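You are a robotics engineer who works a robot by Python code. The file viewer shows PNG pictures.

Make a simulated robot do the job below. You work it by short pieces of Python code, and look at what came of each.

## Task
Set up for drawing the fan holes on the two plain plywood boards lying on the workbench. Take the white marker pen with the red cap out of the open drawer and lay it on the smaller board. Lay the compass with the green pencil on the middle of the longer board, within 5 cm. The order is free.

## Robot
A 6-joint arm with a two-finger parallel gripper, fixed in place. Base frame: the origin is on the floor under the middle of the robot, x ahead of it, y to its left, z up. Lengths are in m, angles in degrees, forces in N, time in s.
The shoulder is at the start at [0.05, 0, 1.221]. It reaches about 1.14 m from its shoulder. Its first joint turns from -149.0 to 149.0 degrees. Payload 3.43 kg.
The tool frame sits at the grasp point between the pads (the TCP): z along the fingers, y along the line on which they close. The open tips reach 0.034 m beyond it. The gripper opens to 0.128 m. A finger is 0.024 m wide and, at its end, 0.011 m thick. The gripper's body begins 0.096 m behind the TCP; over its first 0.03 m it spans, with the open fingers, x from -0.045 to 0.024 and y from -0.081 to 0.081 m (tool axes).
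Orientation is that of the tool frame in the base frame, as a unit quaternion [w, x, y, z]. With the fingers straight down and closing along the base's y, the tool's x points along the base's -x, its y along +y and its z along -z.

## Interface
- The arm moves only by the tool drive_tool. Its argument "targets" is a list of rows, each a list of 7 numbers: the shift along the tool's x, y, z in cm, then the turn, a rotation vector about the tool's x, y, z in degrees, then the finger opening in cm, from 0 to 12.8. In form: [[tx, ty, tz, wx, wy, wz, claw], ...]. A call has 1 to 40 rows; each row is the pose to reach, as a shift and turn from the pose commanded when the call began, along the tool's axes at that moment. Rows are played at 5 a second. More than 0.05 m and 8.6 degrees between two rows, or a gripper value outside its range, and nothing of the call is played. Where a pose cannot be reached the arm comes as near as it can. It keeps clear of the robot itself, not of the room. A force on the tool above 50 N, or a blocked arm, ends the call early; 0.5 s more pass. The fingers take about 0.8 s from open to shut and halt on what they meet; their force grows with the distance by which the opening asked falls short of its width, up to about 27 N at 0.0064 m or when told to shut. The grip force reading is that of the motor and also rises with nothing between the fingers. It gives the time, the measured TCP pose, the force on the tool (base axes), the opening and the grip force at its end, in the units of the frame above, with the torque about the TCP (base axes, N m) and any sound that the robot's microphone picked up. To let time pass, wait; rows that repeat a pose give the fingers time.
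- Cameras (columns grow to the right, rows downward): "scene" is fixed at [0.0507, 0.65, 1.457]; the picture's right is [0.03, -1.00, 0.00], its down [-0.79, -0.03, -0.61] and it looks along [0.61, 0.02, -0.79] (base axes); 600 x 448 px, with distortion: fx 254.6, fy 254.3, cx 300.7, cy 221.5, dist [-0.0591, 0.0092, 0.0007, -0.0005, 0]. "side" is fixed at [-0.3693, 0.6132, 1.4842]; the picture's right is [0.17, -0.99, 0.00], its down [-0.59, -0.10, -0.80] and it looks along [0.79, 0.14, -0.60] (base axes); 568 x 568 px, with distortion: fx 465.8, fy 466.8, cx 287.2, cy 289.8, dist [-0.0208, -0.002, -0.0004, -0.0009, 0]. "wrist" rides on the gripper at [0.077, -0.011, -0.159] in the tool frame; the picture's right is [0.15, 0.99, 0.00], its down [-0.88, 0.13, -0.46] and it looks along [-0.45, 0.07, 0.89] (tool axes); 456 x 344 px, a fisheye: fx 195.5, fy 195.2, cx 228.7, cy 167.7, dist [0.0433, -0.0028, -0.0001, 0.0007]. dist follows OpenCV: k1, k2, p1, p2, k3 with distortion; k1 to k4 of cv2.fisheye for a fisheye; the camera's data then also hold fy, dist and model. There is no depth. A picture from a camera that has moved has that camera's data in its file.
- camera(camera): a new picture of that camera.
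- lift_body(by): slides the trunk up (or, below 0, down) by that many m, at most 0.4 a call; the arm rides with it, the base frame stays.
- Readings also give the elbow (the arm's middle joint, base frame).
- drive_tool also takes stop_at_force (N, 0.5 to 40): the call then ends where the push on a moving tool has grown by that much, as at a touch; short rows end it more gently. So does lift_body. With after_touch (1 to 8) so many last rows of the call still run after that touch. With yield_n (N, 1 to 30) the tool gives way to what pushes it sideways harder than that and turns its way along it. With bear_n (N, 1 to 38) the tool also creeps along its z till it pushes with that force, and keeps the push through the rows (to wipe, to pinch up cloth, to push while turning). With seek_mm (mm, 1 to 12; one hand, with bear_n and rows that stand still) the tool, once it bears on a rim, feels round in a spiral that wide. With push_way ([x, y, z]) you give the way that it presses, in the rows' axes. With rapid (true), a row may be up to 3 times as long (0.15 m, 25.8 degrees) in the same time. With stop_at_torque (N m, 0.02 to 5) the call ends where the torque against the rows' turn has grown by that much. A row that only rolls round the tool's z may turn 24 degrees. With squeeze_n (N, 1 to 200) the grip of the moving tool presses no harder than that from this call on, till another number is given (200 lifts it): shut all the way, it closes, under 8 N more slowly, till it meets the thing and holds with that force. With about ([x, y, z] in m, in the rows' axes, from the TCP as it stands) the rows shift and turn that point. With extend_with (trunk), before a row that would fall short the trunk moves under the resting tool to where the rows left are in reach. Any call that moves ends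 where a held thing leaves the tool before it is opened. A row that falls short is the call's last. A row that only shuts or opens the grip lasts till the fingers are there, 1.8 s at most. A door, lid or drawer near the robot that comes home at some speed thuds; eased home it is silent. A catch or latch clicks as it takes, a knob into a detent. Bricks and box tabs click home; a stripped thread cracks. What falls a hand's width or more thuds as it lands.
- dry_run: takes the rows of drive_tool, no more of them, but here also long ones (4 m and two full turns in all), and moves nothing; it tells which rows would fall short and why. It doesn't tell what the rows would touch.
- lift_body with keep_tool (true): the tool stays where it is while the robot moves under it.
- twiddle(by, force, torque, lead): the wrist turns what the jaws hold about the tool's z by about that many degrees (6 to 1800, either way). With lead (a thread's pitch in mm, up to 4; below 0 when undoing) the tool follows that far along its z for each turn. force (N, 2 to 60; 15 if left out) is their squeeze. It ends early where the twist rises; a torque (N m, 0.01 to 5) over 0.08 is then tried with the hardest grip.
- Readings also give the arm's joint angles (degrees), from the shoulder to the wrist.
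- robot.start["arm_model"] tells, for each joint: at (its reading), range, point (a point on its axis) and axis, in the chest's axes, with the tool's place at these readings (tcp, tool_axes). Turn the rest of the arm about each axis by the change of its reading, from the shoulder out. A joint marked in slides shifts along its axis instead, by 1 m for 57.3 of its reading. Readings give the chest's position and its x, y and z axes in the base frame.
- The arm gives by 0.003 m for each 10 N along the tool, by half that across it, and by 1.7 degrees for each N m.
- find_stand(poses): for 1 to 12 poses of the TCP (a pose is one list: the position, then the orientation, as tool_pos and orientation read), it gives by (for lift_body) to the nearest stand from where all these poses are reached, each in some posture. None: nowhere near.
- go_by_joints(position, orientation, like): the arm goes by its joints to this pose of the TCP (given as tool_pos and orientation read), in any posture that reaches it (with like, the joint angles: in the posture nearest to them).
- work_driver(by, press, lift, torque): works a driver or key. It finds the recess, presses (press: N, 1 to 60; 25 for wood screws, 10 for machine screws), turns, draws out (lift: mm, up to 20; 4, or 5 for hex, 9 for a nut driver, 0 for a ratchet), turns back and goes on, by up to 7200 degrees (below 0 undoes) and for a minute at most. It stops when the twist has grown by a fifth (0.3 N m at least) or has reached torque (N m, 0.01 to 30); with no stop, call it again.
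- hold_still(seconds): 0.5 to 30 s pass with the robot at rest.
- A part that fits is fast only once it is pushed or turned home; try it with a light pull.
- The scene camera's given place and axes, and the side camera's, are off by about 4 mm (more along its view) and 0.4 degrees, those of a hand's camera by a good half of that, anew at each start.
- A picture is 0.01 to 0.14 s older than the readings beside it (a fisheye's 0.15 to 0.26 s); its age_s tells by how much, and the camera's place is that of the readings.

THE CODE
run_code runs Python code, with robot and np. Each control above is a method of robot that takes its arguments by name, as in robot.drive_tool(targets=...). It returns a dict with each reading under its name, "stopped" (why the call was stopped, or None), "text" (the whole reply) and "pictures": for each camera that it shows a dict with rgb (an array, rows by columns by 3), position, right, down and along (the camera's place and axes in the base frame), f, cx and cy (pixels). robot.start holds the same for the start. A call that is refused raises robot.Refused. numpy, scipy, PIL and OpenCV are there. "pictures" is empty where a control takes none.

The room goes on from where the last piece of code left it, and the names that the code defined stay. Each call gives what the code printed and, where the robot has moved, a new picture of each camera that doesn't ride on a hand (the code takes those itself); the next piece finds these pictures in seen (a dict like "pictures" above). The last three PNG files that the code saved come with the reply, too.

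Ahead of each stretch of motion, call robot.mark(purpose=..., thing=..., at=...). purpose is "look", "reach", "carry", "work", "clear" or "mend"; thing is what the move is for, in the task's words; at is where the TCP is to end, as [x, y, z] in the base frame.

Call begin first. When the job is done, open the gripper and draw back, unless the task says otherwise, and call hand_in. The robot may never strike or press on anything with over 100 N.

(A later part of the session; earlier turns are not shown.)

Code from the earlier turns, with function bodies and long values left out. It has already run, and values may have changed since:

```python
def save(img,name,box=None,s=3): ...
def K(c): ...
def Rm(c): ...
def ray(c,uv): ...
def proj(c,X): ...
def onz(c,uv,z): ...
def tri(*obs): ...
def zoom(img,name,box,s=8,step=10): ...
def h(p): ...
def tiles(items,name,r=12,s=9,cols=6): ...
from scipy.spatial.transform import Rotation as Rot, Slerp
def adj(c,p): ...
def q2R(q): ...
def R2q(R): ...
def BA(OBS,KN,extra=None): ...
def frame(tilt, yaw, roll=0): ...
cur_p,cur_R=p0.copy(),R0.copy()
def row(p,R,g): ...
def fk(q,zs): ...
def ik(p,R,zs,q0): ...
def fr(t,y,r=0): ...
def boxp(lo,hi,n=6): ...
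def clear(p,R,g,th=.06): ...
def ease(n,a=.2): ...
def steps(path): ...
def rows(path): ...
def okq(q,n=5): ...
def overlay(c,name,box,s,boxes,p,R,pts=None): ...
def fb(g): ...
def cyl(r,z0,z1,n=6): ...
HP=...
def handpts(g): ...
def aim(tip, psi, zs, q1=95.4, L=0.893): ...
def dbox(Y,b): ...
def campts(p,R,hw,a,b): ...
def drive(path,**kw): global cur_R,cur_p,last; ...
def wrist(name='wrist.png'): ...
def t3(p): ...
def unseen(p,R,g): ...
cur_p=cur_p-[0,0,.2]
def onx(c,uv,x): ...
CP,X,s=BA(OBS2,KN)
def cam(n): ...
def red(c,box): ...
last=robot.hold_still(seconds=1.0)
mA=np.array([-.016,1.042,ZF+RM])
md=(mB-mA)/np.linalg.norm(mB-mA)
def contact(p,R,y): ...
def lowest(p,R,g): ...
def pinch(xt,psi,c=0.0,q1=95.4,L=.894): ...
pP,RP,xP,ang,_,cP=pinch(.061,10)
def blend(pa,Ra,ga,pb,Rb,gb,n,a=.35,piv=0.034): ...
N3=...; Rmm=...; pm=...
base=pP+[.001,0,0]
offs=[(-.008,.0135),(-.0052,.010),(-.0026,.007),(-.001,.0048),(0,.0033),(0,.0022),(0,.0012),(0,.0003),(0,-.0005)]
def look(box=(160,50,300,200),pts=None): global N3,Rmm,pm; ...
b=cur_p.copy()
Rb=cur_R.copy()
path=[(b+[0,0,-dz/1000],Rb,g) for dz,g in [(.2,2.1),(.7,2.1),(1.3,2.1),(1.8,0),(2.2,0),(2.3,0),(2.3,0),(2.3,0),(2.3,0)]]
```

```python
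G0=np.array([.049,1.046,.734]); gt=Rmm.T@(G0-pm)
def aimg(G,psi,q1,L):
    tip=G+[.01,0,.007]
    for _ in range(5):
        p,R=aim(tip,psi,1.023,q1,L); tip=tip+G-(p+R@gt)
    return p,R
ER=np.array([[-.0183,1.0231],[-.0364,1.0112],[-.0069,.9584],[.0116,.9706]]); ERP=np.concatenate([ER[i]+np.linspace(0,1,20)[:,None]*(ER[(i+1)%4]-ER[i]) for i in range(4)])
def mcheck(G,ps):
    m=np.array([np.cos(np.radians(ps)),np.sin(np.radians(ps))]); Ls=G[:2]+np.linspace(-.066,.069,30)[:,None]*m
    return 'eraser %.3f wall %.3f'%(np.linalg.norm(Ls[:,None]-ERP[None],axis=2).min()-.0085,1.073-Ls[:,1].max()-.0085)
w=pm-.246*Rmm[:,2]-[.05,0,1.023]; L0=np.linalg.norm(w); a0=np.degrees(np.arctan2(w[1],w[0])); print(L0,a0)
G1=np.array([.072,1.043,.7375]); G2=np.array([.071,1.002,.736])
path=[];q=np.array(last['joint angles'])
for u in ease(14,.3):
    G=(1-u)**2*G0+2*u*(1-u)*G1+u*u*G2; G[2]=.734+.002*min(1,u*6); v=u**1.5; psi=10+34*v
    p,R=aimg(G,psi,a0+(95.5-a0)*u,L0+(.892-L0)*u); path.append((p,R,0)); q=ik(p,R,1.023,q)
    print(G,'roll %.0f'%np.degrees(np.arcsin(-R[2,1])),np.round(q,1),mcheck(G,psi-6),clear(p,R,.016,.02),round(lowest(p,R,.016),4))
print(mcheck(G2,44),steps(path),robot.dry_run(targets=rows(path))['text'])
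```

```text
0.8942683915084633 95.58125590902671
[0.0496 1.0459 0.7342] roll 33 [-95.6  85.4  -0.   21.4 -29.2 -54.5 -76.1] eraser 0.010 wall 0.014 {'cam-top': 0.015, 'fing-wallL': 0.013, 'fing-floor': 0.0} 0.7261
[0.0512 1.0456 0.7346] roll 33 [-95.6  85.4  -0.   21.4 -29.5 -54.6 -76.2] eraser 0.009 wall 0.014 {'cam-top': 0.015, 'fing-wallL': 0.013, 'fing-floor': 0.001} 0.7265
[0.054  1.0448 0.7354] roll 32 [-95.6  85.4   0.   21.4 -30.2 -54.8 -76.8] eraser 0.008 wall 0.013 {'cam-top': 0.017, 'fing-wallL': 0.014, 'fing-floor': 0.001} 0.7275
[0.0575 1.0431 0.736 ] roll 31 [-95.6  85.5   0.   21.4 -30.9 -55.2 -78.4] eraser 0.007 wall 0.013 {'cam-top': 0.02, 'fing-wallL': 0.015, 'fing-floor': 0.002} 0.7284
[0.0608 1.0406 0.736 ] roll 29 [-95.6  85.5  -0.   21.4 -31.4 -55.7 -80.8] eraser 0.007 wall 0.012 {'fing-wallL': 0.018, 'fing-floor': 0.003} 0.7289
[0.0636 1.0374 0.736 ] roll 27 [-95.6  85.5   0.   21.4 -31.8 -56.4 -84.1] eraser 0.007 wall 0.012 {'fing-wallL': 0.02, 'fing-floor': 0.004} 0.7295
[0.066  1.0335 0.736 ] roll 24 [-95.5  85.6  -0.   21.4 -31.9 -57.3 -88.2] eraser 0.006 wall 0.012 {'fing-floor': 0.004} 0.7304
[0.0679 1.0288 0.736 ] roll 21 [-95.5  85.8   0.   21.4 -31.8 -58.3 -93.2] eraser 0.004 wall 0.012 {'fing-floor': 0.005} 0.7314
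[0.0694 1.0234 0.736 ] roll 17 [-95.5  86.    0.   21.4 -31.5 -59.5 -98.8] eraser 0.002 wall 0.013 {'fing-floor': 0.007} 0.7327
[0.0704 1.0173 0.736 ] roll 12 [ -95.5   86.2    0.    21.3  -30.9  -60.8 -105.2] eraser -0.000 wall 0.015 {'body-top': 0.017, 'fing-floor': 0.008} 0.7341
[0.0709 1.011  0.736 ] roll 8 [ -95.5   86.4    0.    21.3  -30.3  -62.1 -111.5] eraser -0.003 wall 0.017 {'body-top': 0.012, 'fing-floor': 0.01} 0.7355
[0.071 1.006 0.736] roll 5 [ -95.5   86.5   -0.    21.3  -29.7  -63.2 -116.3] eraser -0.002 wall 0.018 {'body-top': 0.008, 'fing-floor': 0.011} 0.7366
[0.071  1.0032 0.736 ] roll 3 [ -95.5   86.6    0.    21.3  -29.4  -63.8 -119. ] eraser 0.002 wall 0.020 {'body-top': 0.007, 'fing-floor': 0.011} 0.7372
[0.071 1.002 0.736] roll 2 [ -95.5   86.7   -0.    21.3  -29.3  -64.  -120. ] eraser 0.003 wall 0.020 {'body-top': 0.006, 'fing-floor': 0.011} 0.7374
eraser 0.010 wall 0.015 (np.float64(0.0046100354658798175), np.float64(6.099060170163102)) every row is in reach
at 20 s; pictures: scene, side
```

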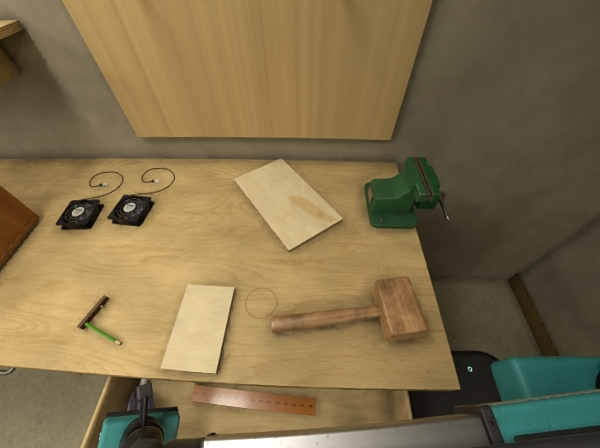

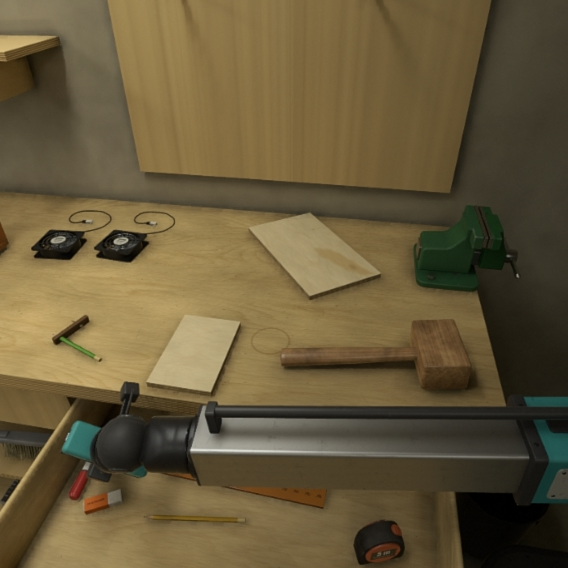

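```python
G1=np.array([.080,1.043,.7375]); G2=np.array([.081,1.004,.736])
path=[];q=np.array(last['joint angles']); ok=True
for u in ease(13,.3):
    G=(1-u)**2*G0+2*u*(1-u)*G1+u*u*G2; G[2]=.734+.002*min(1,u*8); v=u**1.6; psi=10+27*v
    p,R=aimg(G,psi,a0+(95.5-a0)*u,L0+(.893-L0)*u); path.append((p,R,0)); q=ik(p,R,1.023,q); c=clear(p,R,.016,.02)
    ok&=all(v>.0095 for k,v in c.items() if 'floor' not in k) and '-' not in mcheck(G,psi-6)
    print(G,'roll %.0f'%np.degrees(np.arcsin(-R[2,1])),np.round(q,1),mcheck(G,psi-6),c,round(lowest(p,R,.016),4))
t=robot.dry_run(targets=rows(path))['text']; print(t,ok)
if ok and t.startswith('every'):
    robot.mark(purpose='work',thing='white marker pen with the red cap',at=[float(v) for v in path[-1][0]])
    drive(path); look(); save(N3['rgb'],'wrist.png',s=3)
```

```text
[0.05   1.0459 0.7343] roll 33 [-95.6  85.4  -0.   21.4 -29.2 -54.5 -76.1] eraser 0.010 wall 0.014 {'cam-top': 0.015, 'fing-wallL': 0.013, 'fing-floor': 0.0} 0.7262
[0.0525 1.0455 0.7349] roll 33 [-95.6  85.4   0.   21.4 -29.9 -54.6 -75.9] eraser 0.010 wall 0.014 {'cam-top': 0.016, 'fing-wallL': 0.013, 'fing-floor': 0.001} 0.7269
[0.0568 1.0445 0.736 ] roll 32 [-95.6  85.4  -0.   21.4 -30.9 -55.  -76.2] eraser 0.010 wall 0.014 {'cam-top': 0.017, 'fing-wallL': 0.014, 'fing-floor': 0.002} 0.728
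[0.062  1.0426 0.736 ] roll 31 [-95.6  85.4  -0.   21.4 -32.  -55.4 -77.2] eraser 0.010 wall 0.014 {'cam-top': 0.019, 'fing-wallL': 0.016, 'fing-floor': 0.002} 0.7283
[0.0667 1.0397 0.736 ] roll 30 [-95.6  85.4  -0.   21.4 -32.9 -56.1 -79.2] eraser 0.012 wall 0.014 {'fing-wallL': 0.019, 'fing-floor': 0.003} 0.7288
[0.0707 1.0361 0.736 ] roll 27 [-95.6  85.4   0.   21.4 -33.5 -57.  -82.1] eraser 0.013 wall 0.015 {'fing-floor': 0.003} 0.7295
[0.0741 1.0317 0.736 ] roll 24 [-95.5  85.5  -0.   21.4 -33.8 -58.  -85.9] eraser 0.012 wall 0.016 {'fing-floor': 0.004} 0.7303
[0.0768 1.0264 0.736 ] roll 21 [-95.5  85.6  -0.   21.4 -33.8 -59.2 -90.6] eraser 0.011 wall 0.017 {'fing-floor': 0.005} 0.7314
[0.0789 1.0204 0.736 ] roll 17 [-95.5  85.8   0.   21.4 -33.6 -60.5 -96.1] eraser 0.009 wall 0.019 {'fing-floor': 0.007} 0.7327
[0.0802 1.0139 0.736 ] roll 12 [ -95.5   86.     0.    21.4  -33.1  -61.9 -102.1] eraser 0.007 wall 0.021 {'body-top': 0.016, 'fing-floor': 0.008} 0.7341
[0.0808 1.0084 0.736 ] roll 9 [ -95.5   86.2    0.    21.4  -32.6  -63.1 -107. ] eraser 0.004 wall 0.023 {'body-top': 0.011, 'fing-floor': 0.009} 0.7353
[0.081  1.0052 0.736 ] roll 7 [ -95.5   86.3   -0.    21.4  -32.3  -63.8 -109.8] eraser 0.004 wall 0.024 {'body-top': 0.008, 'fing-floor': 0.01} 0.7359
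[0.081 1.004 0.736] roll 6 [ -95.5   86.3   -0.    21.4  -32.1  -64.  -110.9] eraser 0.004 wall 0.025 {'body-top': 0.007, 'fing-floor': 0.01} 0.7362
every row is in reach False
at 20 s; pictures: scene, side
```

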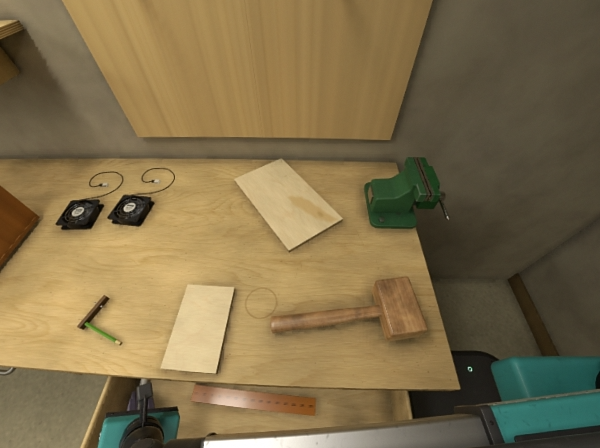

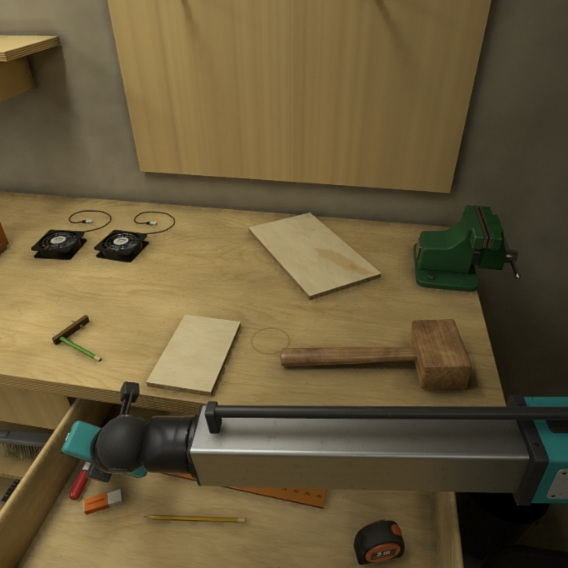

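```python
G1=np.array([.080,1.043,.7375]); G2=np.array([.083,1.002,.736])
path=[];q=np.array(last['joint angles']); ok=True
for u in ease(12,.3):
    G=(1-u)**2*G0+2*u*(1-u)*G1+u*u*G2; G[2]=.734+.002*min(1,u*8); v=u**1.5; psi=10+23*v
    p,R=aimg(G,psi,a0+(95.5-a0)*u,L0+(.893-L0)*u); path.append((p,R,0)); q=ik(p,R,1.023,q); c=clear(p,R,.016,.02)
    ok&=all(v>.0095 for k,v in c.items() if 'floor' not in k) and '-' not in mcheck(G,psi-6)
print(G,'roll %.0f'%np.degrees(np.arcsin(-R[2,1])),np.round(q,1),mcheck(G,psi-6),c,round(lowest(p,R,.016),4))
t=robot.dry_run(targets=rows(path))['text']; print(t,ok)
if ok and t.startswith('every'):
    robot.mark(purpose='work',thing='white marker pen with the red cap',at=[float(v) for v in path[-1][0]])
    drive(path); look(); save(N3['rgb'],'wrist.png',s=3)
```

```text
[0.083 1.002 0.736] roll 8 [ -95.5   86.3   -0.    21.4  -32.5  -64.7 -106.3] eraser 0.004 wall 0.031 {'body-top': 0.01, 'fing-floor': 0.01} 0.7355
every row is in reach True
t: 22.9
tool_pos: [0.0754, 0.991, 0.7719]
orientation: [-0.157, 0.913, 0.249, 0.283]
wrist_force: [-0.5, -0.9, -0.2]
wrist_torque: [0.01, 0.02, 0.0]
gripper_width: 0.0145
gripper_force: 8.4
joint angles: [-95.3, 86.4, 0.0, 21.3, -32.0, -64.3, -106.7]
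elbow: [-0.0222, 0.7887, 0.9729]
joints allow a turn about the tool's z of: [280.0, -60.0]
trunk travel left (down, up): [-0.498, 0.212]
chest position: [-0.0002, 0.0008, 1.0231]
chest axes: [[1.0, 0.0, 0.0001], [0.0, 1.0, -0.0001], [-0.0001, 0.0001, 1.0]]
stopped None err [ 0.0007 -0.     -0.0002] [0.1588 0.4752 0.3589]
tip [0.0903 1.0055 0.745 ] lowest 0.735223779275983 {'body-top': 0.009, 'fing-floor': 0.009}
at 23 s; pictures: scene, side, b.png, wrist.png
```

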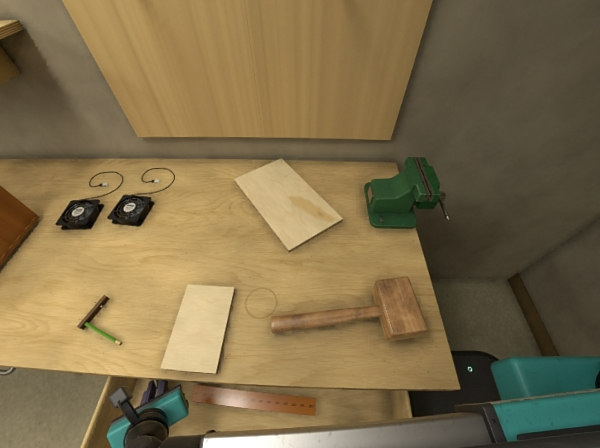

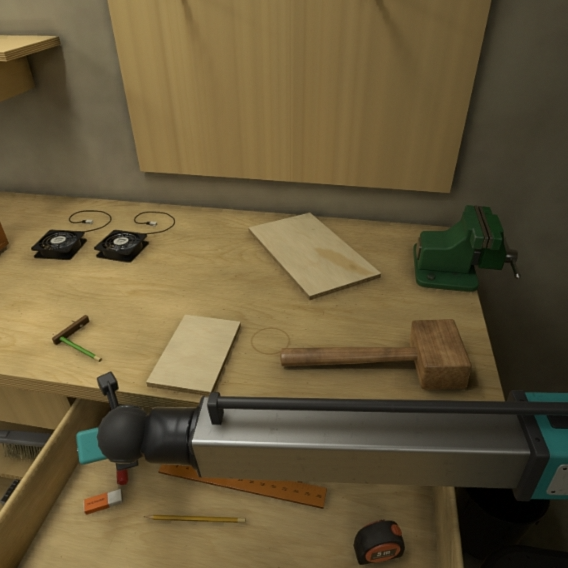

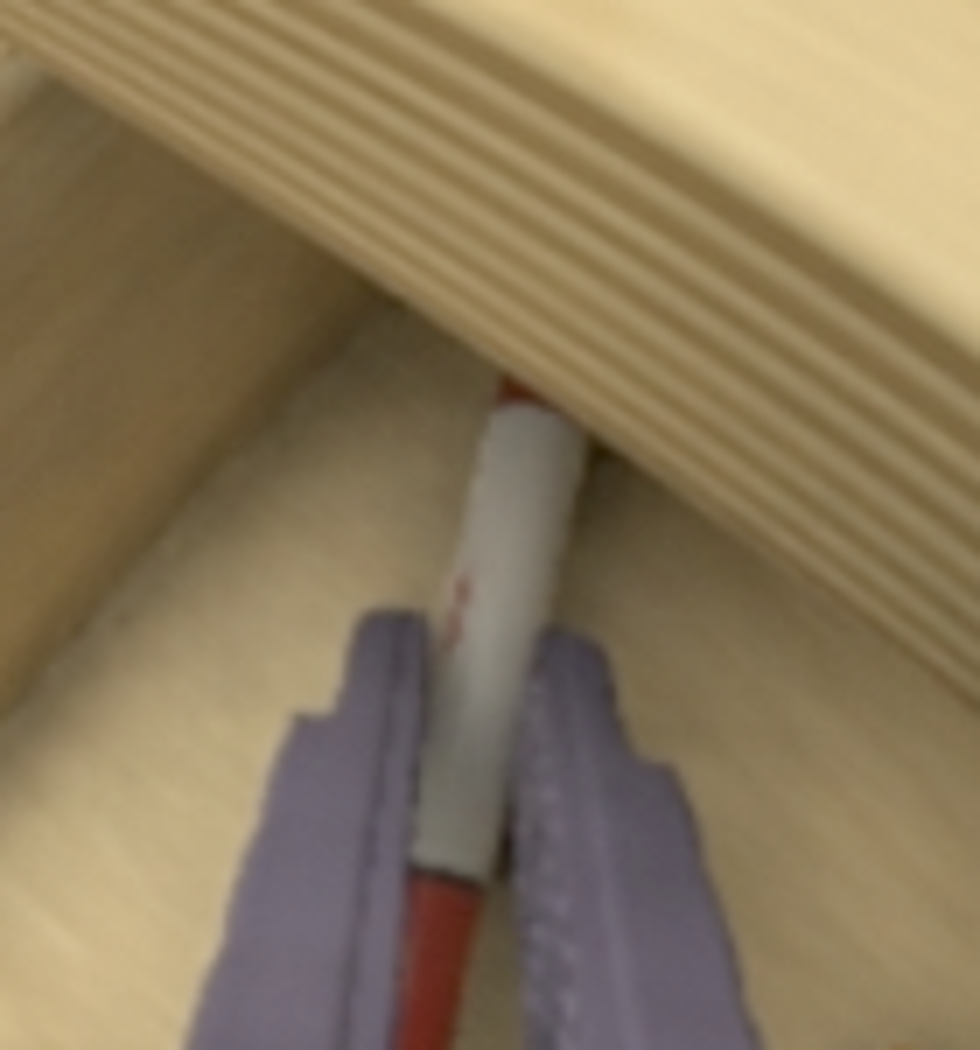

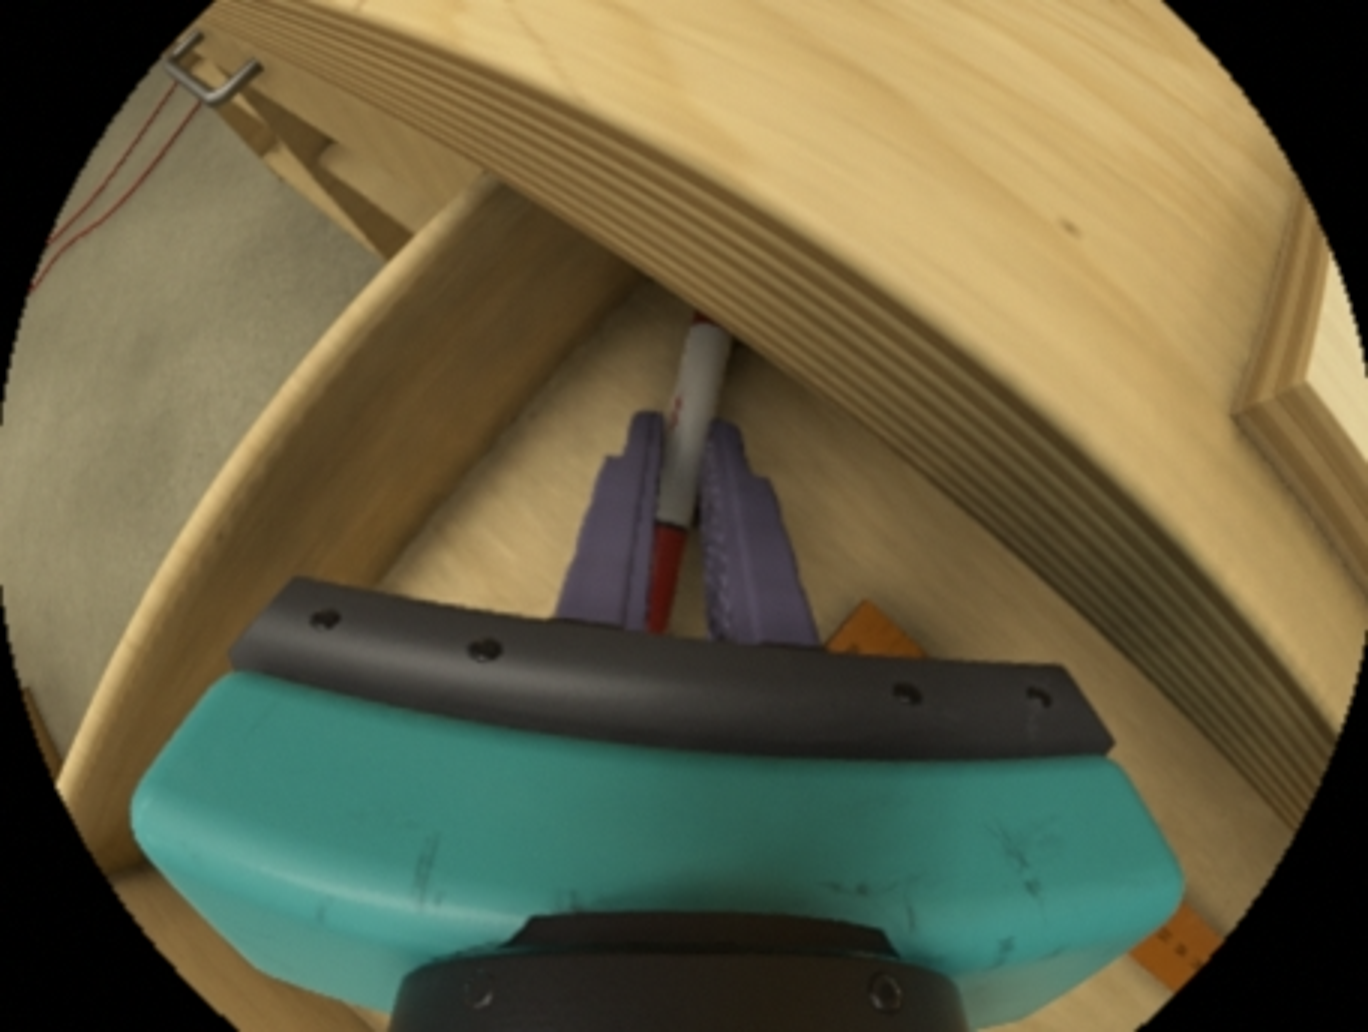

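```python
b=cur_p.copy(); Rb=cur_R.copy()
path=[(b+[0,0,-dz/1000],Rb,2.7) for dz in (.3,.7,1.1,2.5,4.5,6.3,7.6,8.3)]
t=robot.dry_run(targets=rows(path))['text']; print(t)
robot.mark(purpose='reach',thing='white marker pen with the red cap',at=[float(v) for v in path[-1][0]])
drive(path,stop_at_force=4); look()
```

```text
every row is in reach
t: 25.3
tool_pos: [0.0772, 0.9913, 0.7648]
orientation: [-0.155, 0.913, 0.249, 0.283]
wrist_force: [-0.2, 0.4, -0.1]
wrist_torque: [0.01, -0.05, -0.02]
gripper_width: 0.0263
gripper_force: 0.0
joint angles: [-95.2, 85.9, 0.0, 21.4, -32.1, -64.0, -106.6]
elbow: [-0.0234, 0.7884, 0.9662]
joints allow a turn about the tool's z of: [270.0, -60.0]
trunk travel left (down, up): [-0.498, 0.212]
chest position: [-0.0002, 0.0008, 1.0232]
chest axes: [[1.0, 0.0, 0.0002], [0.0, 1.0, -0.0001], [-0.0002, 0.0001, 1.0]]
stopped None err [0.0025 0.0003 0.001 ] [-0.0504  0.4187  0.2933]
tip [0.0922 1.0057 0.7379] lowest 0.7273196578118686 {'body-top': 0.01, 'fing-floor': 0.001}
at 25 s; pictures: scene, side, b.png
```

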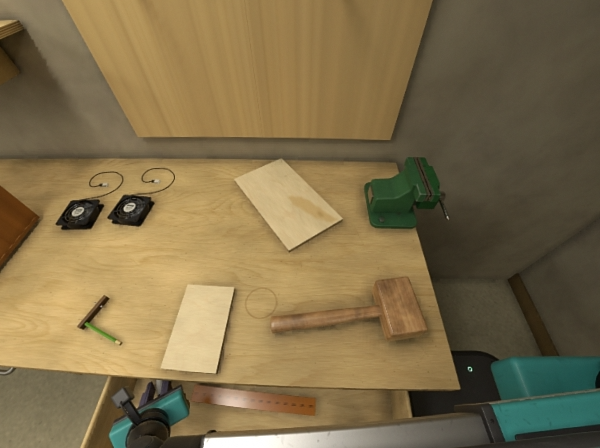

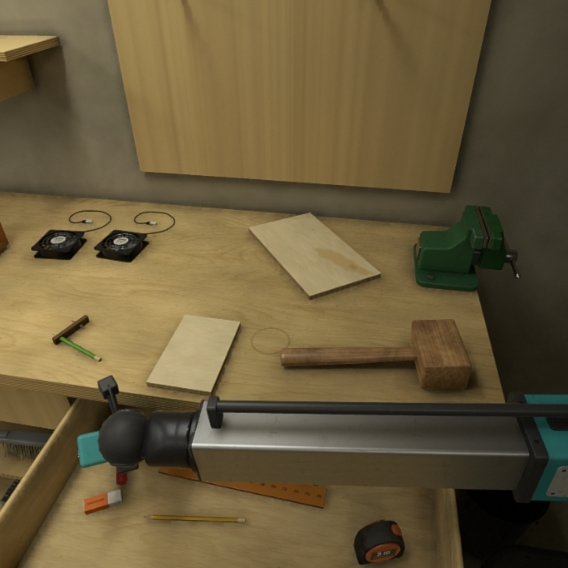

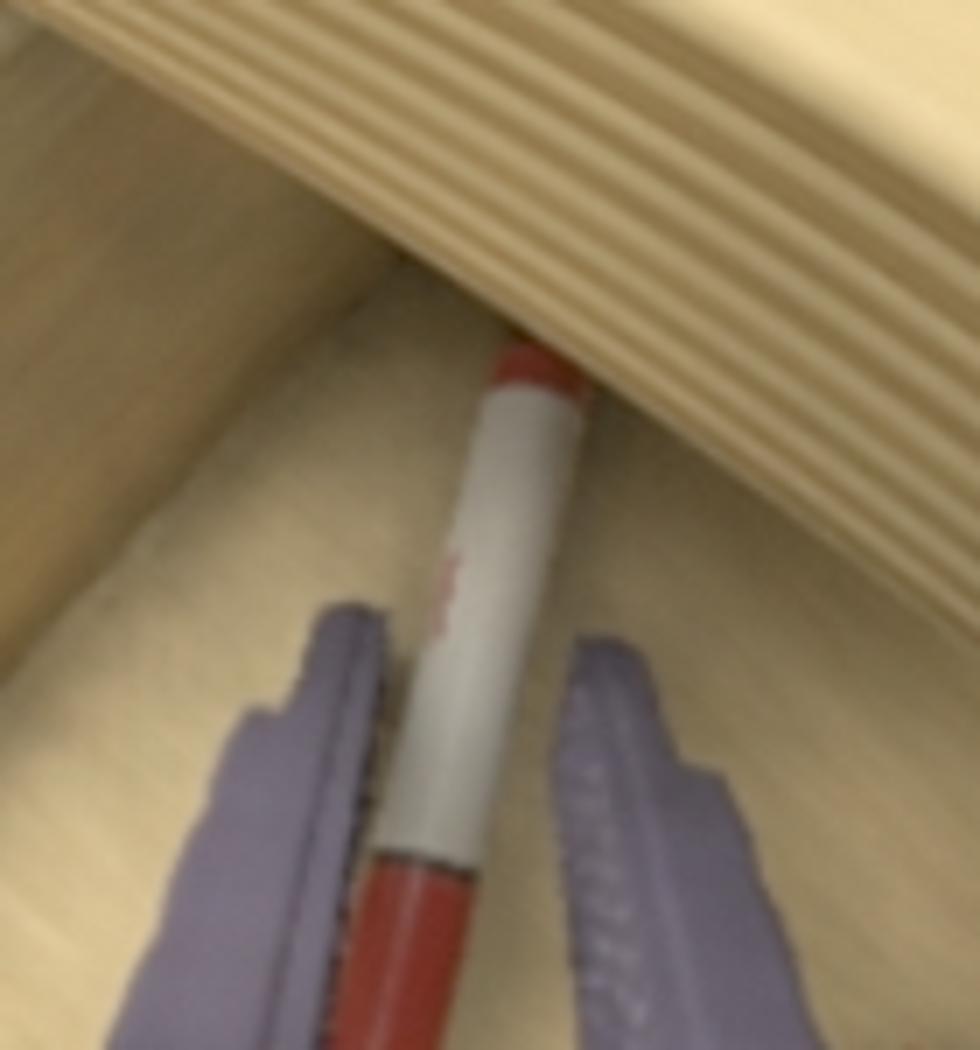

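```python
b=cur_p.copy(); Rb=cur_R.copy(); d=np.array([-.0015,.0011,-.0016])
path=[(b+d*u,Rb,g) for u,g in [(.6,2.7),(1,0),(1,0)]]
print(robot.dry_run(targets=rows(path))['text'])
drive(path,squeeze_n=20); look()
```

```text
every row is in reach
t: 27.0
tool_pos: [0.075, 0.993, 0.7621]
orientation: [-0.156, 0.913, 0.249, 0.284]
wrist_force: [0.1, 0.7, 1.1]
wrist_torque: [0.02, 0.0, 0.02]
gripper_width: 0.0156
gripper_force: 16.1
joint angles: [-95.4, 85.7, 0.0, 21.4, -32.3, -64.0, -106.3]
elbow: [-0.0267, 0.7888, 0.963]
joints allow a turn about the tool's z of: [270.0, -60.0]
trunk travel left (down, up): [-0.498, 0.212]
chest position: [-0.0002, 0.0007, 1.0232]
chest axes: [[1.0, 0.0, 0.0002], [0.0, 1.0, 0.0], [-0.0002, 0.0, 1.0]]
stopped None err [ 0.0018  0.0009 -0.0001] [0.0825 0.3422 0.3084]
tip [0.09   1.0075 0.7352] lowest 0.725389344188566 {'body-top': 0.014, 'fing-floor': 0.0}
at 27 s; pictures: scene, side, b.png
```

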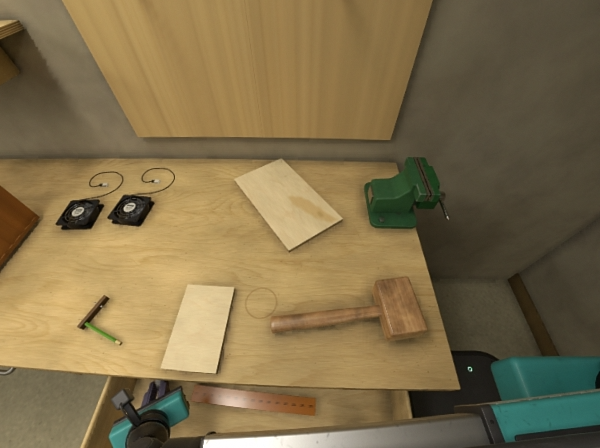

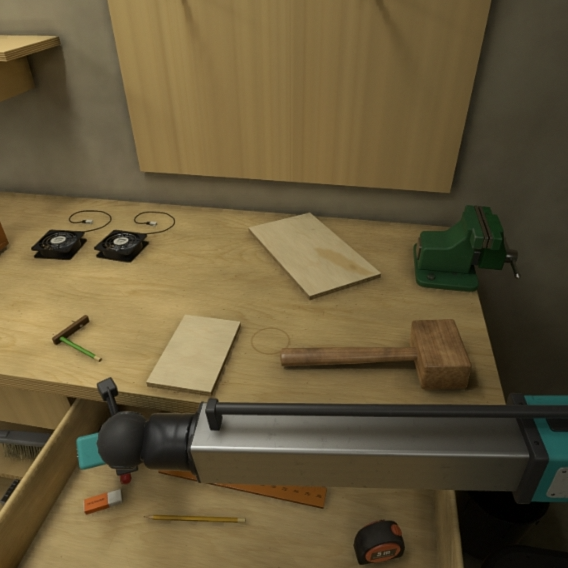

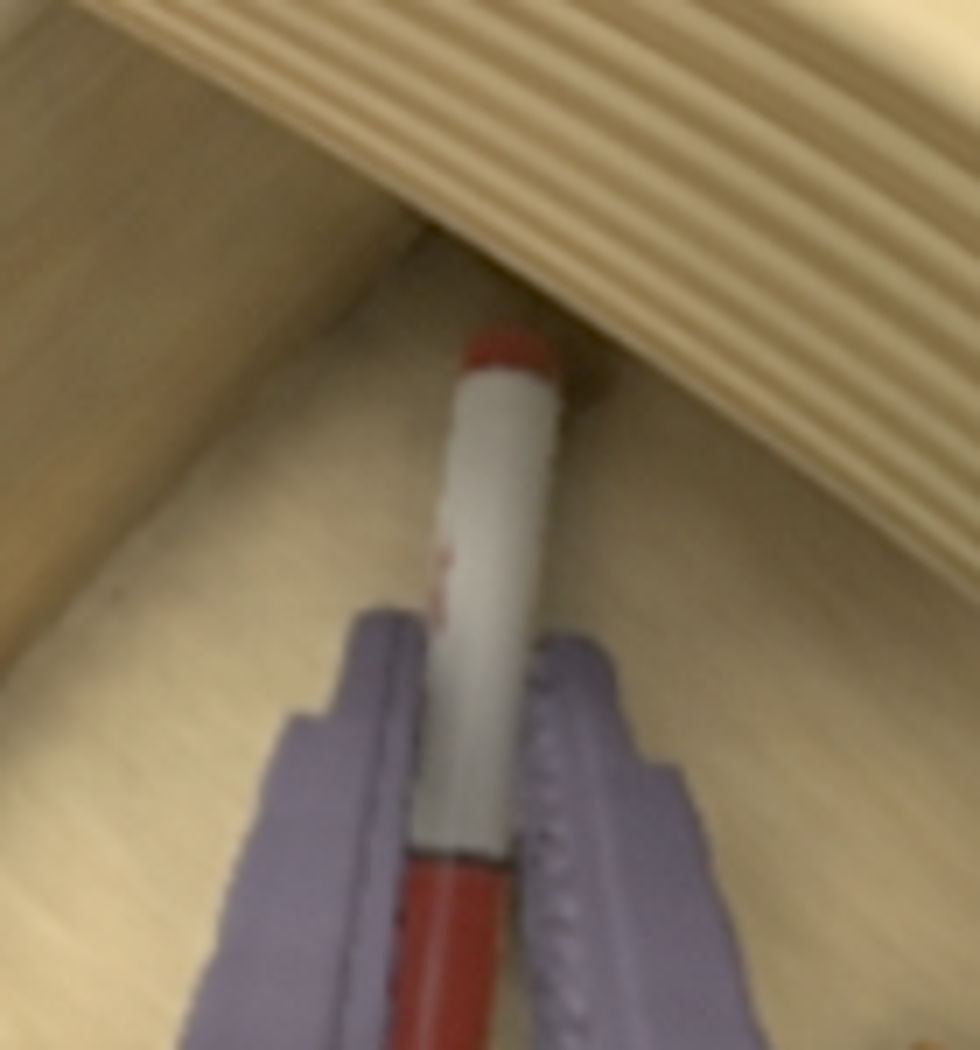

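```python
from scipy.interpolate import CubicSpline, PchipInterpolator
from scipy.spatial.transform import RotationSpline
def b7(x,y): return (160+x/7-.5,50+y/7-.5)
tl=onz(N3,b7(511,330),.734); cb=onz(N3,b7(462,858),.734); md2=(tl-cb)/np.linalg.norm(tl-cb); print(tl,cb,np.degrees(np.arctan2(md2[1],md2[0])))
mC2=tl-.0675*md2; mt=Rmm.T@(mC2-pm); mdt=Rmm.T@md2; print(mt,mdt)
e1=np.cross(mdt,[0,1,0]); e1/=np.linalg.norm(e1)
HP['marker']=np.array([mt+mdt*s+.0085*(np.cos(a)*e1+np.sin(a)*np.array([0,1,0])) for s in np.linspace(-.068,.068,15) for a in np.linspace(0,6.28,9)])
tilt=np.degrees(np.arctan2(mdt[2],mdt[0])); print(tilt)
SB=np.mean([X['sb%d'%i] for i in (1,2,3,4)],0); LB=np.mean([X['lb%d'%i] for i in (1,2,3,4)],0); print(SB,LB)
RS=fr(tilt,10); pS=SB+[0,0,.0085]-RS@mt
def spline(way,n,a=.2,wrot=.25):
    tips=np.array([p+.034*R[:,2] for p,R,g in way]); Rs=Rot.from_matrix([R for p,R,g in way])
    d=np.hypot(np.linalg.norm(np.diff(tips,axis=0),axis=1),wrot*(Rs[:-1].inv()*Rs[1:]).magnitude()); s=np.r_[0,np.cumsum(d)]; s/=s[-1]
    cs=CubicSpline(s,tips,bc_type='natural'); rs=RotationSpline(s,Rs); out=[]
    for u in ease(n,a):
        u=min(u,1); R=rs(u).as_matrix(); out.append((cs(u)-.034*R[:,2],R,float(np.interp(u,s,[w[2] for w in way]))))
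    return out
def tp(tip,R): return np.array(tip)-.034*R[:,2],R
way=[(cur_p,cur_R,0),(*aim([.076,1.002,.752],31,1.023,95.4,.889),0),(*aim([.035,.985,.79],28,1.023,95.2,.88),0),(*aim([.002,.96,.86],27,1.023,95.2,.87),0),(*aim([.015,.935,.93],24,1.023,95.0,.875),0),
     (*tp([.075,.905,.968],fr(22,18,3)),0),(*tp([.16,.88,.962],fr(33,12,1)),0),(pS+[0,0,.008],RS,0)]
path=spline(way,26)
q=np.array(last['joint angles'])
for p,R,g in path:
    q=ik(p,R,1.023,q); print(p+.034*R[:,2],np.round(q,1),clear(p,R,.016,.025))
print(steps(path),robot.dry_run(targets=rows(path))['text'])
```

```text
[0.1425 1.0433 0.734 ] [0.0691 0.9917 0.734 ] 35.12371017431247
[-0.0038  0.0012  0.0325] [ 0.7952 -0.0319  0.6055]
37.2896753527057
[0.191  0.8707 0.9107] [0.5609 0.7184 0.9114]
[0.0872 1.006  0.7373] [ -95.6   85.9    0.    21.4  -32.2  -64.3 -105.8] {'body-top': 0.016, 'marker-wallL': 0.024, 'marker-floor': 0.001, 'fing-floor': 0.001}
[0.0844 1.005  0.7412] [ -95.5   86.3   -0.    21.4  -31.2  -64.5 -105.7] {'body-top': 0.015, 'marker-floor': 0.005, 'fing-floor': 0.005}
[0.079  1.0031 0.7484] [ -95.4   86.9    0.    21.2  -29.3  -64.9 -105.4] {'body-top': 0.014, 'marker-floor': 0.01, 'fing-floor': 0.012}
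[0.0702 0.9998 0.7581] [ -95.4   87.9    0.    21.   -26.3  -65.6 -105.2] {'body-top': 0.015, 'marker-floor': 0.017, 'fing-floor': 0.022}
[0.0576 0.9949 0.7692] [ -95.3   89.1   -0.    20.9  -22.6  -66.9 -105.6] {'body-top': 0.021, 'marker-floor': 0.025}
[0.0436 0.989  0.7814] [ -95.2   90.3   -0.    20.7  -18.7  -68.5 -106.4] {}
[0.03   0.9825 0.7959] [ -95.2   91.6   -0.    20.6  -15.2  -70.2 -107.3] {}
[0.0178 0.9758 0.8135] [ -95.2   93.    -0.    20.4  -12.3  -71.9 -108.2] {}
[0.0083 0.9687 0.8337] [ -95.2   94.5    0.    20.2  -10.   -73.8 -108.8] {}
[0.0025 0.9613 0.856 ] [ -95.2   96.1   -0.    20.1   -8.5  -75.9 -109.1] {}
[0.0014 0.9536 0.8798] [ -95.2   97.8   -0.    20.    -7.8  -78.4 -109.1] {}
[0.0047 0.9456 0.9032] [ -95.1   99.5   -0.    20.1   -8.   -81.3 -108.8] {}
[0.0119 0.9376 0.9241] [ -95.   100.9   -0.    20.3   -9.1  -84.3 -108.2] {'marker-top': 0.02}
[0.0225 0.9296 0.9406] [ -95.   102.    -0.    20.5  -11.   -87.4 -107.6] {'marker-top': 0.016}
[0.0359 0.9218 0.9525] [ -95.   102.8   -0.    20.8  -13.6  -90.2 -107.1] {'marker-top': 0.021, 'marker-sb': 0.024}
[0.0518 0.9143 0.9608] [ -94.9  103.1    0.    21.   -16.7  -92.7 -106.6] {'marker-sb': 0.023}
[0.0698 0.9069 0.9667] [ -94.8  103.3    0.    21.   -19.9  -94.4 -106.2] {}
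[0.0895 0.8999 0.971 ] [ -94.5  103.3   -0.    20.9  -23.1  -95.4 -105.7] {}
[0.1102 0.8934 0.9733] [ -94.   103.2    0.    20.6  -26.   -95.5 -105.2] {}
[0.1309 0.8874 0.9723] [ -93.5  102.8    0.    20.2  -28.8  -95.1 -104.6] {}
[0.1507 0.8823 0.9669] [ -92.9  102.1    0.    19.8  -31.3  -94.3 -103.9] {}
[0.1677 0.8782 0.9565] [ -92.4  101.1    0.    19.5  -33.4  -93.5 -103.3] {}
[0.1802 0.8755 0.9447] [ -92.   100.1    0.    19.3  -34.9  -92.7 -102.8] {'marker-sb': 0.023}
[0.1883 0.8738 0.9356] [ -91.7   99.3    0.    19.2  -36.   -92.2 -102.3] {'marker-sb': 0.015, 'fing-sb': 0.018}
[0.1927 0.8729 0.9306] [ -91.6   98.8   -0.    19.1  -36.6  -91.9 -102.1] {'marker-top': 0.021, 'marker-sb': 0.01, 'fing-top': 0.023, 'fing-sb': 0.013}
[0.1947 0.8725 0.9283] [ -91.5   98.6   -0.    19.1  -36.8  -91.8 -101.9] {'marker-top': 0.019, 'marker-sb': 0.008, 'fing-top': 0.021, 'fing-sb': 0.01}
(np.float64(0.025036802674054948), np.float64(3.7615737553932505)) every row is in reach
at 27 s; pictures: scene, side
```

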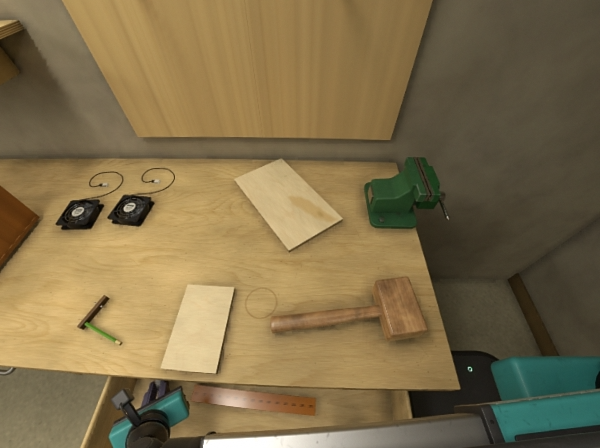

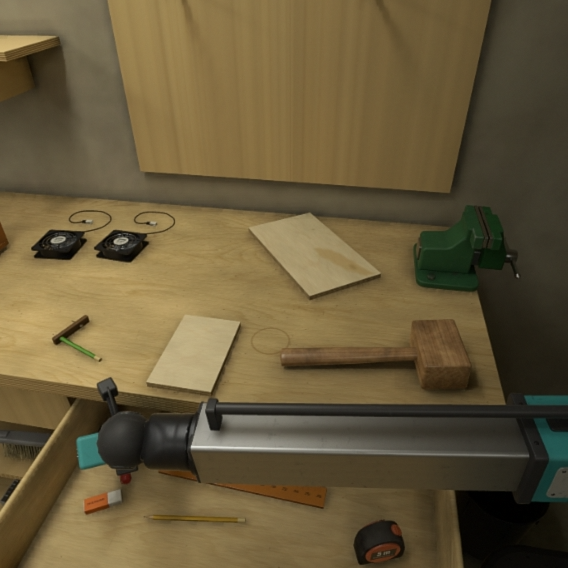

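```python
robot.mark(purpose='carry',thing='white marker pen with the red cap',at=[float(v) for v in pS])
drive(path); look(pts=[pm+Rmm@mt]); save(N3['rgb'],'wrist.png',s=3)
N1=cam('scene'); overlay(N1,'a.png',(110,260,260,400),7,[],pm,Rmm,[pm+Rmm@(mt+mdt*s) for s in (-.0675,0,.0675)])
```

```text
t: 32.6
tool_pos: [0.1763, 0.8688, 0.9554]
orientation: [-0.03, 0.945, 0.082, 0.314]
wrist_force: [-0.2, 0.4, -0.2]
wrist_torque: [0.03, 0.0, 0.02]
gripper_width: 0.0156
gripper_force: 16.9
joint angles: [-91.2, 98.7, 0.0, 19.1, -36.3, -91.5, -102.1]
elbow: [0.0326, 0.745, 1.1393]
joints allow a turn about the tool's z of: [270.0, -70.0]
trunk travel left (down, up): [-0.498, 0.212]
chest position: [-0.0001, 0.0008, 1.0232]
chest axes: [[1.0, 0.0, 0.0001], [0.0, 1.0, -0.0001], [-0.0001, 0.0001, 1.0]]
stopped None err [ 0.0019 -0.0001  0.0001] [0.2065 0.547  0.0191]
tip [0.1963 0.8725 0.9282] lowest 0.9208869454438101 {'marker-top': 0.018, 'marker-sb': 0.008, 'fing-sb': 0.01}
at 33 s; pictures: scene, side, b.png, wrist.png, a.png
```

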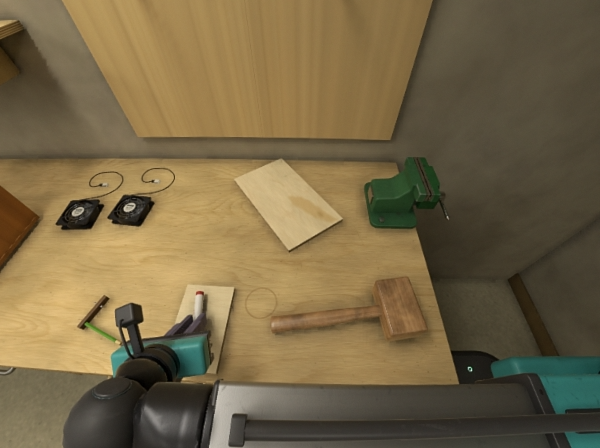

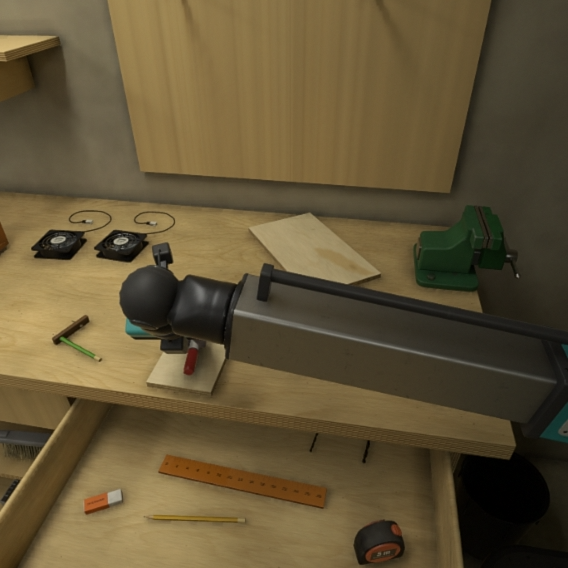

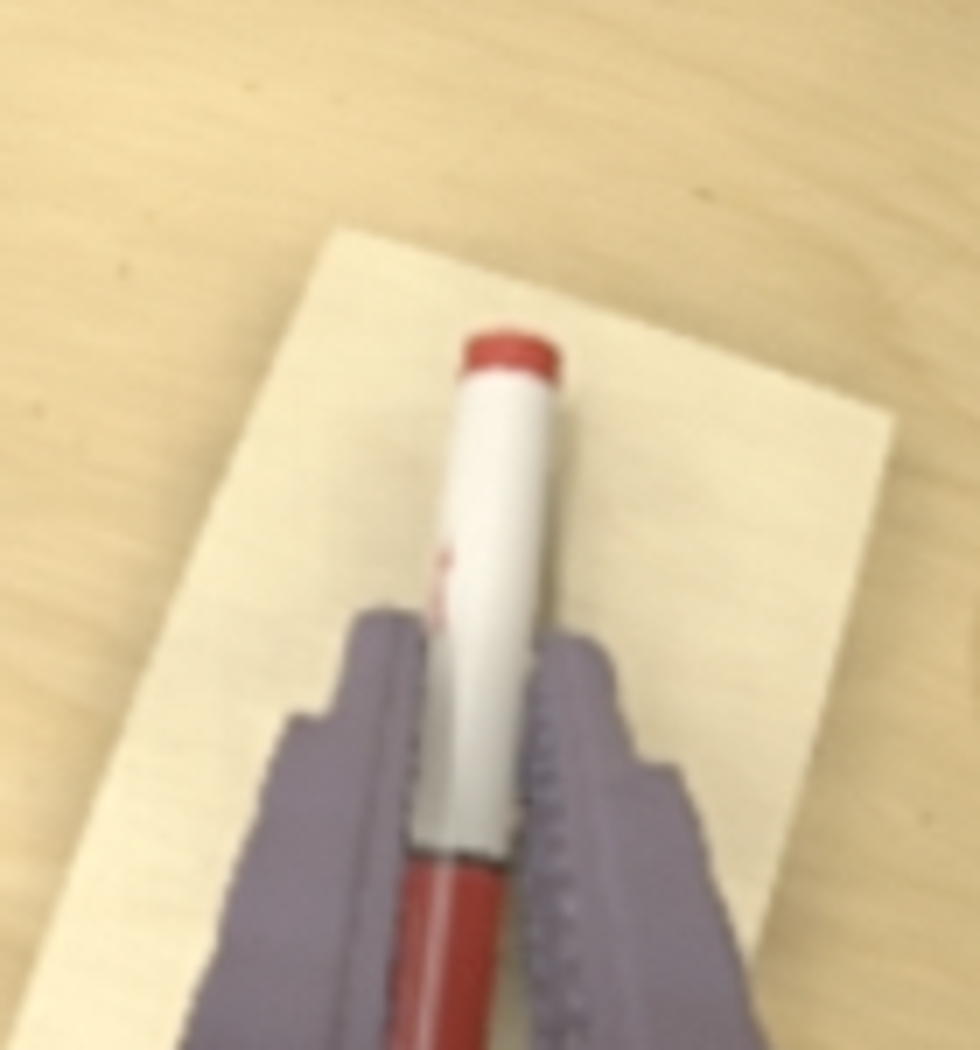

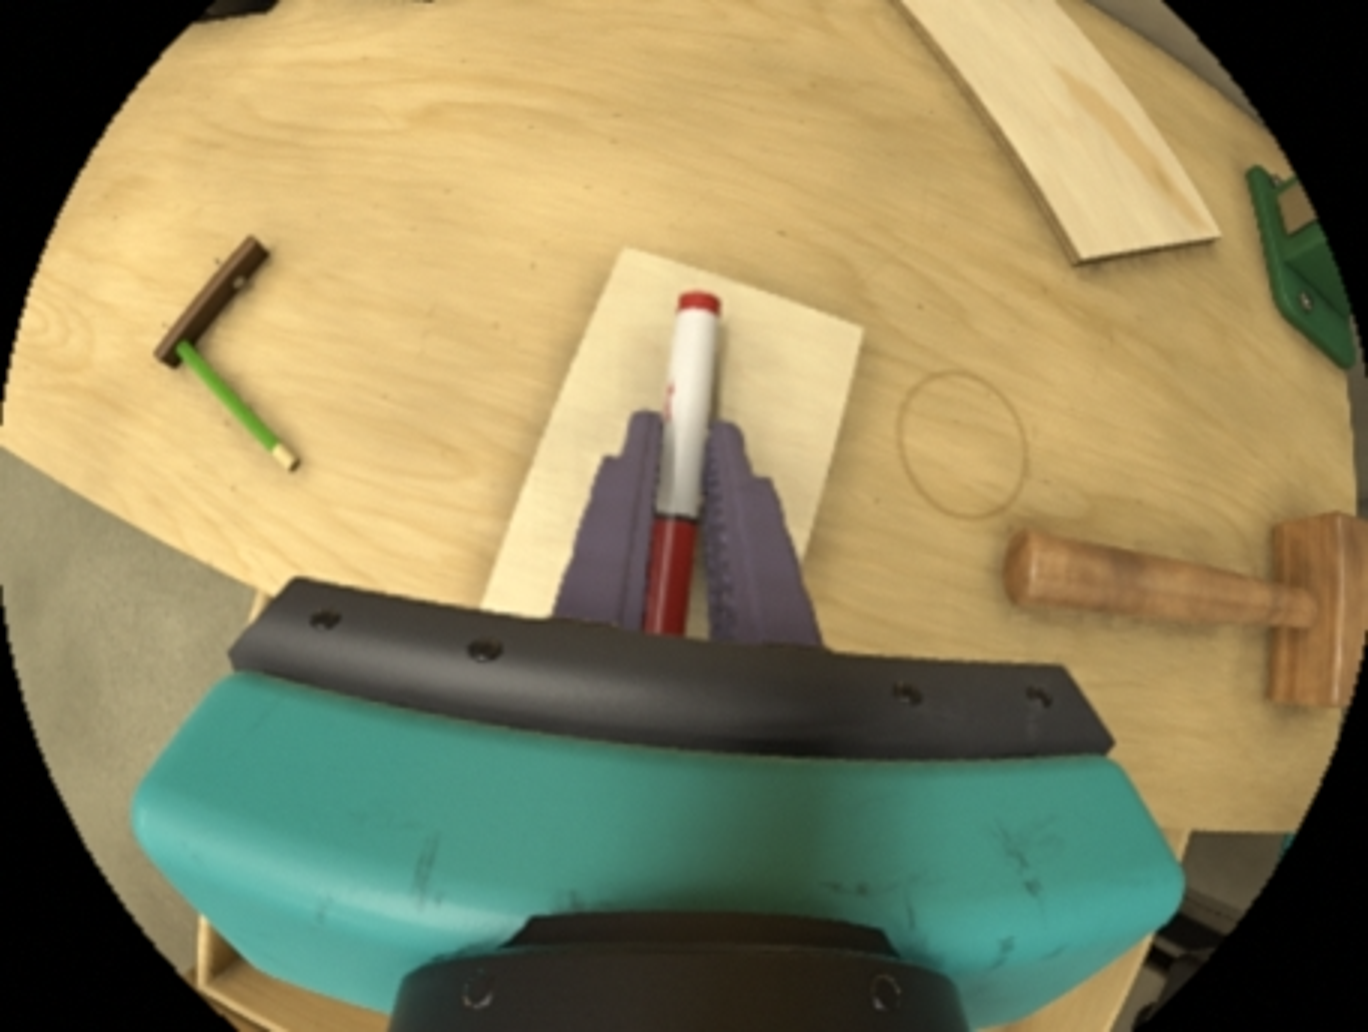

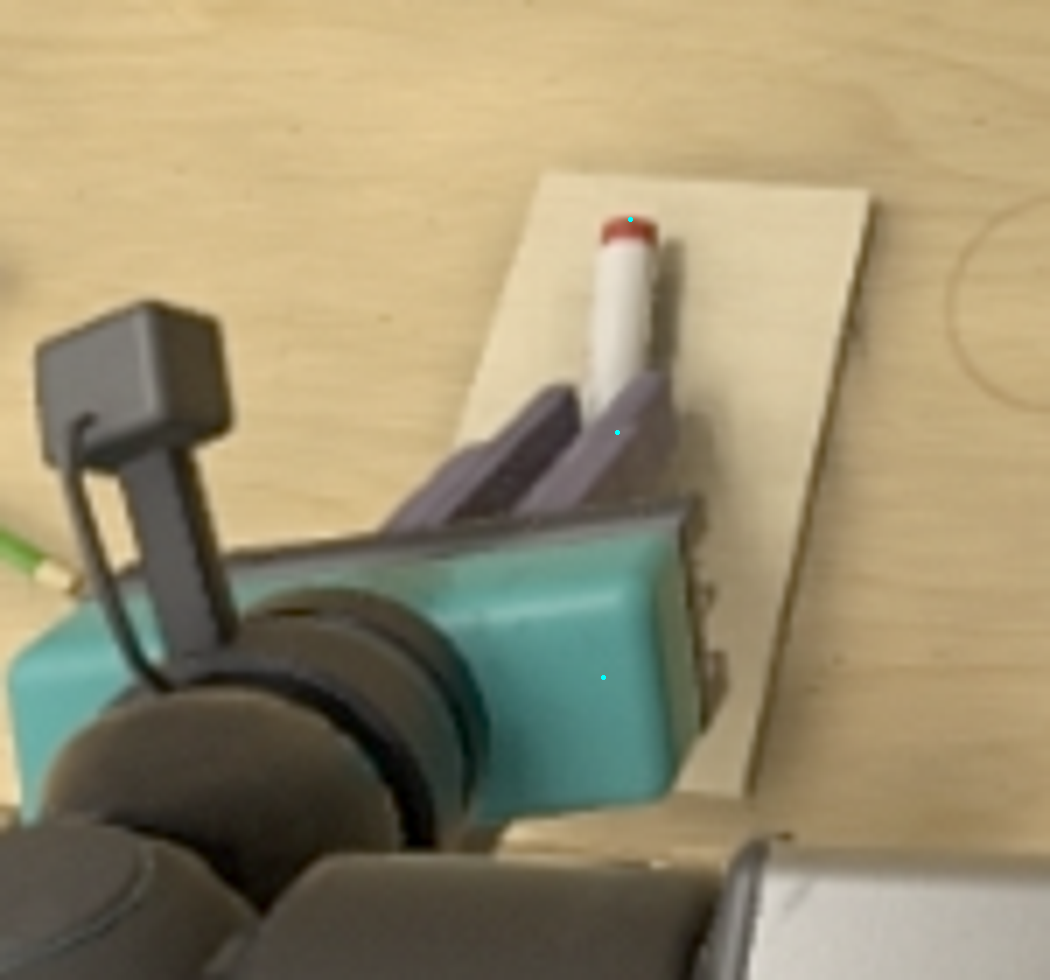

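```python
W3=robot.camera(camera='wrist')['pictures']['wrist']
b=cur_p.copy(); Rb=cur_R.copy()
path=[(b+[0,0,-dz/1000],Rb,0) for dz in (2.5,5,6.5,7.7,8.7,9.6,10.5,11.4,12.3)]
drive(path,stop_at_force=2.5); look()
zoom(W3['rgb'],'a.png',(40,70,120,170),10)
```

```text
t: 34.0
tool_pos: [0.1765, 0.8693, 0.9493]
orientation: [-0.031, 0.945, 0.082, 0.315]
wrist_force: [1.3, -0.2, 1.2]
wrist_torque: [-0.04, -0.07, -0.02]
gripper_width: 0.0155
gripper_force: 16.6
joint angles: [-91.2, 98.3, 0.0, 19.0, -36.3, -91.1, -101.9]
elbow: [0.0366, 0.7427, 1.1318]
joints allow a turn about the tool's z of: [270.0, -70.0]
trunk travel left (down, up): [-0.498, 0.212]
chest position: [-0.0002, 0.0007, 1.0231]
chest axes: [[1.0, 0.0, 0.0002], [0.0, 1.0, 0.0], [-0.0002, 0.0, 1.0]]
stopped in row 5: the force on the tool changed by as much as was asked; the commanded pose now lies on the row's line, as far along as the tool got
stopped stopped in row 5: the force on the tool changed by as much as was asked; the commanded pose now lies on the row's line, as far along as the tool got err [0.0021 0.0004 0.0063] [0.324  0.4481 0.0524]
tip [0.1966 0.873  0.9221] lowest 0.9147774685354548 {'marker-top': 0.012, 'marker-sb': 0.002, 'fing-top': 0.015, 'fing-sb': 0.004}
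at 34 s; pictures: scene, side, b.png, a.png
```

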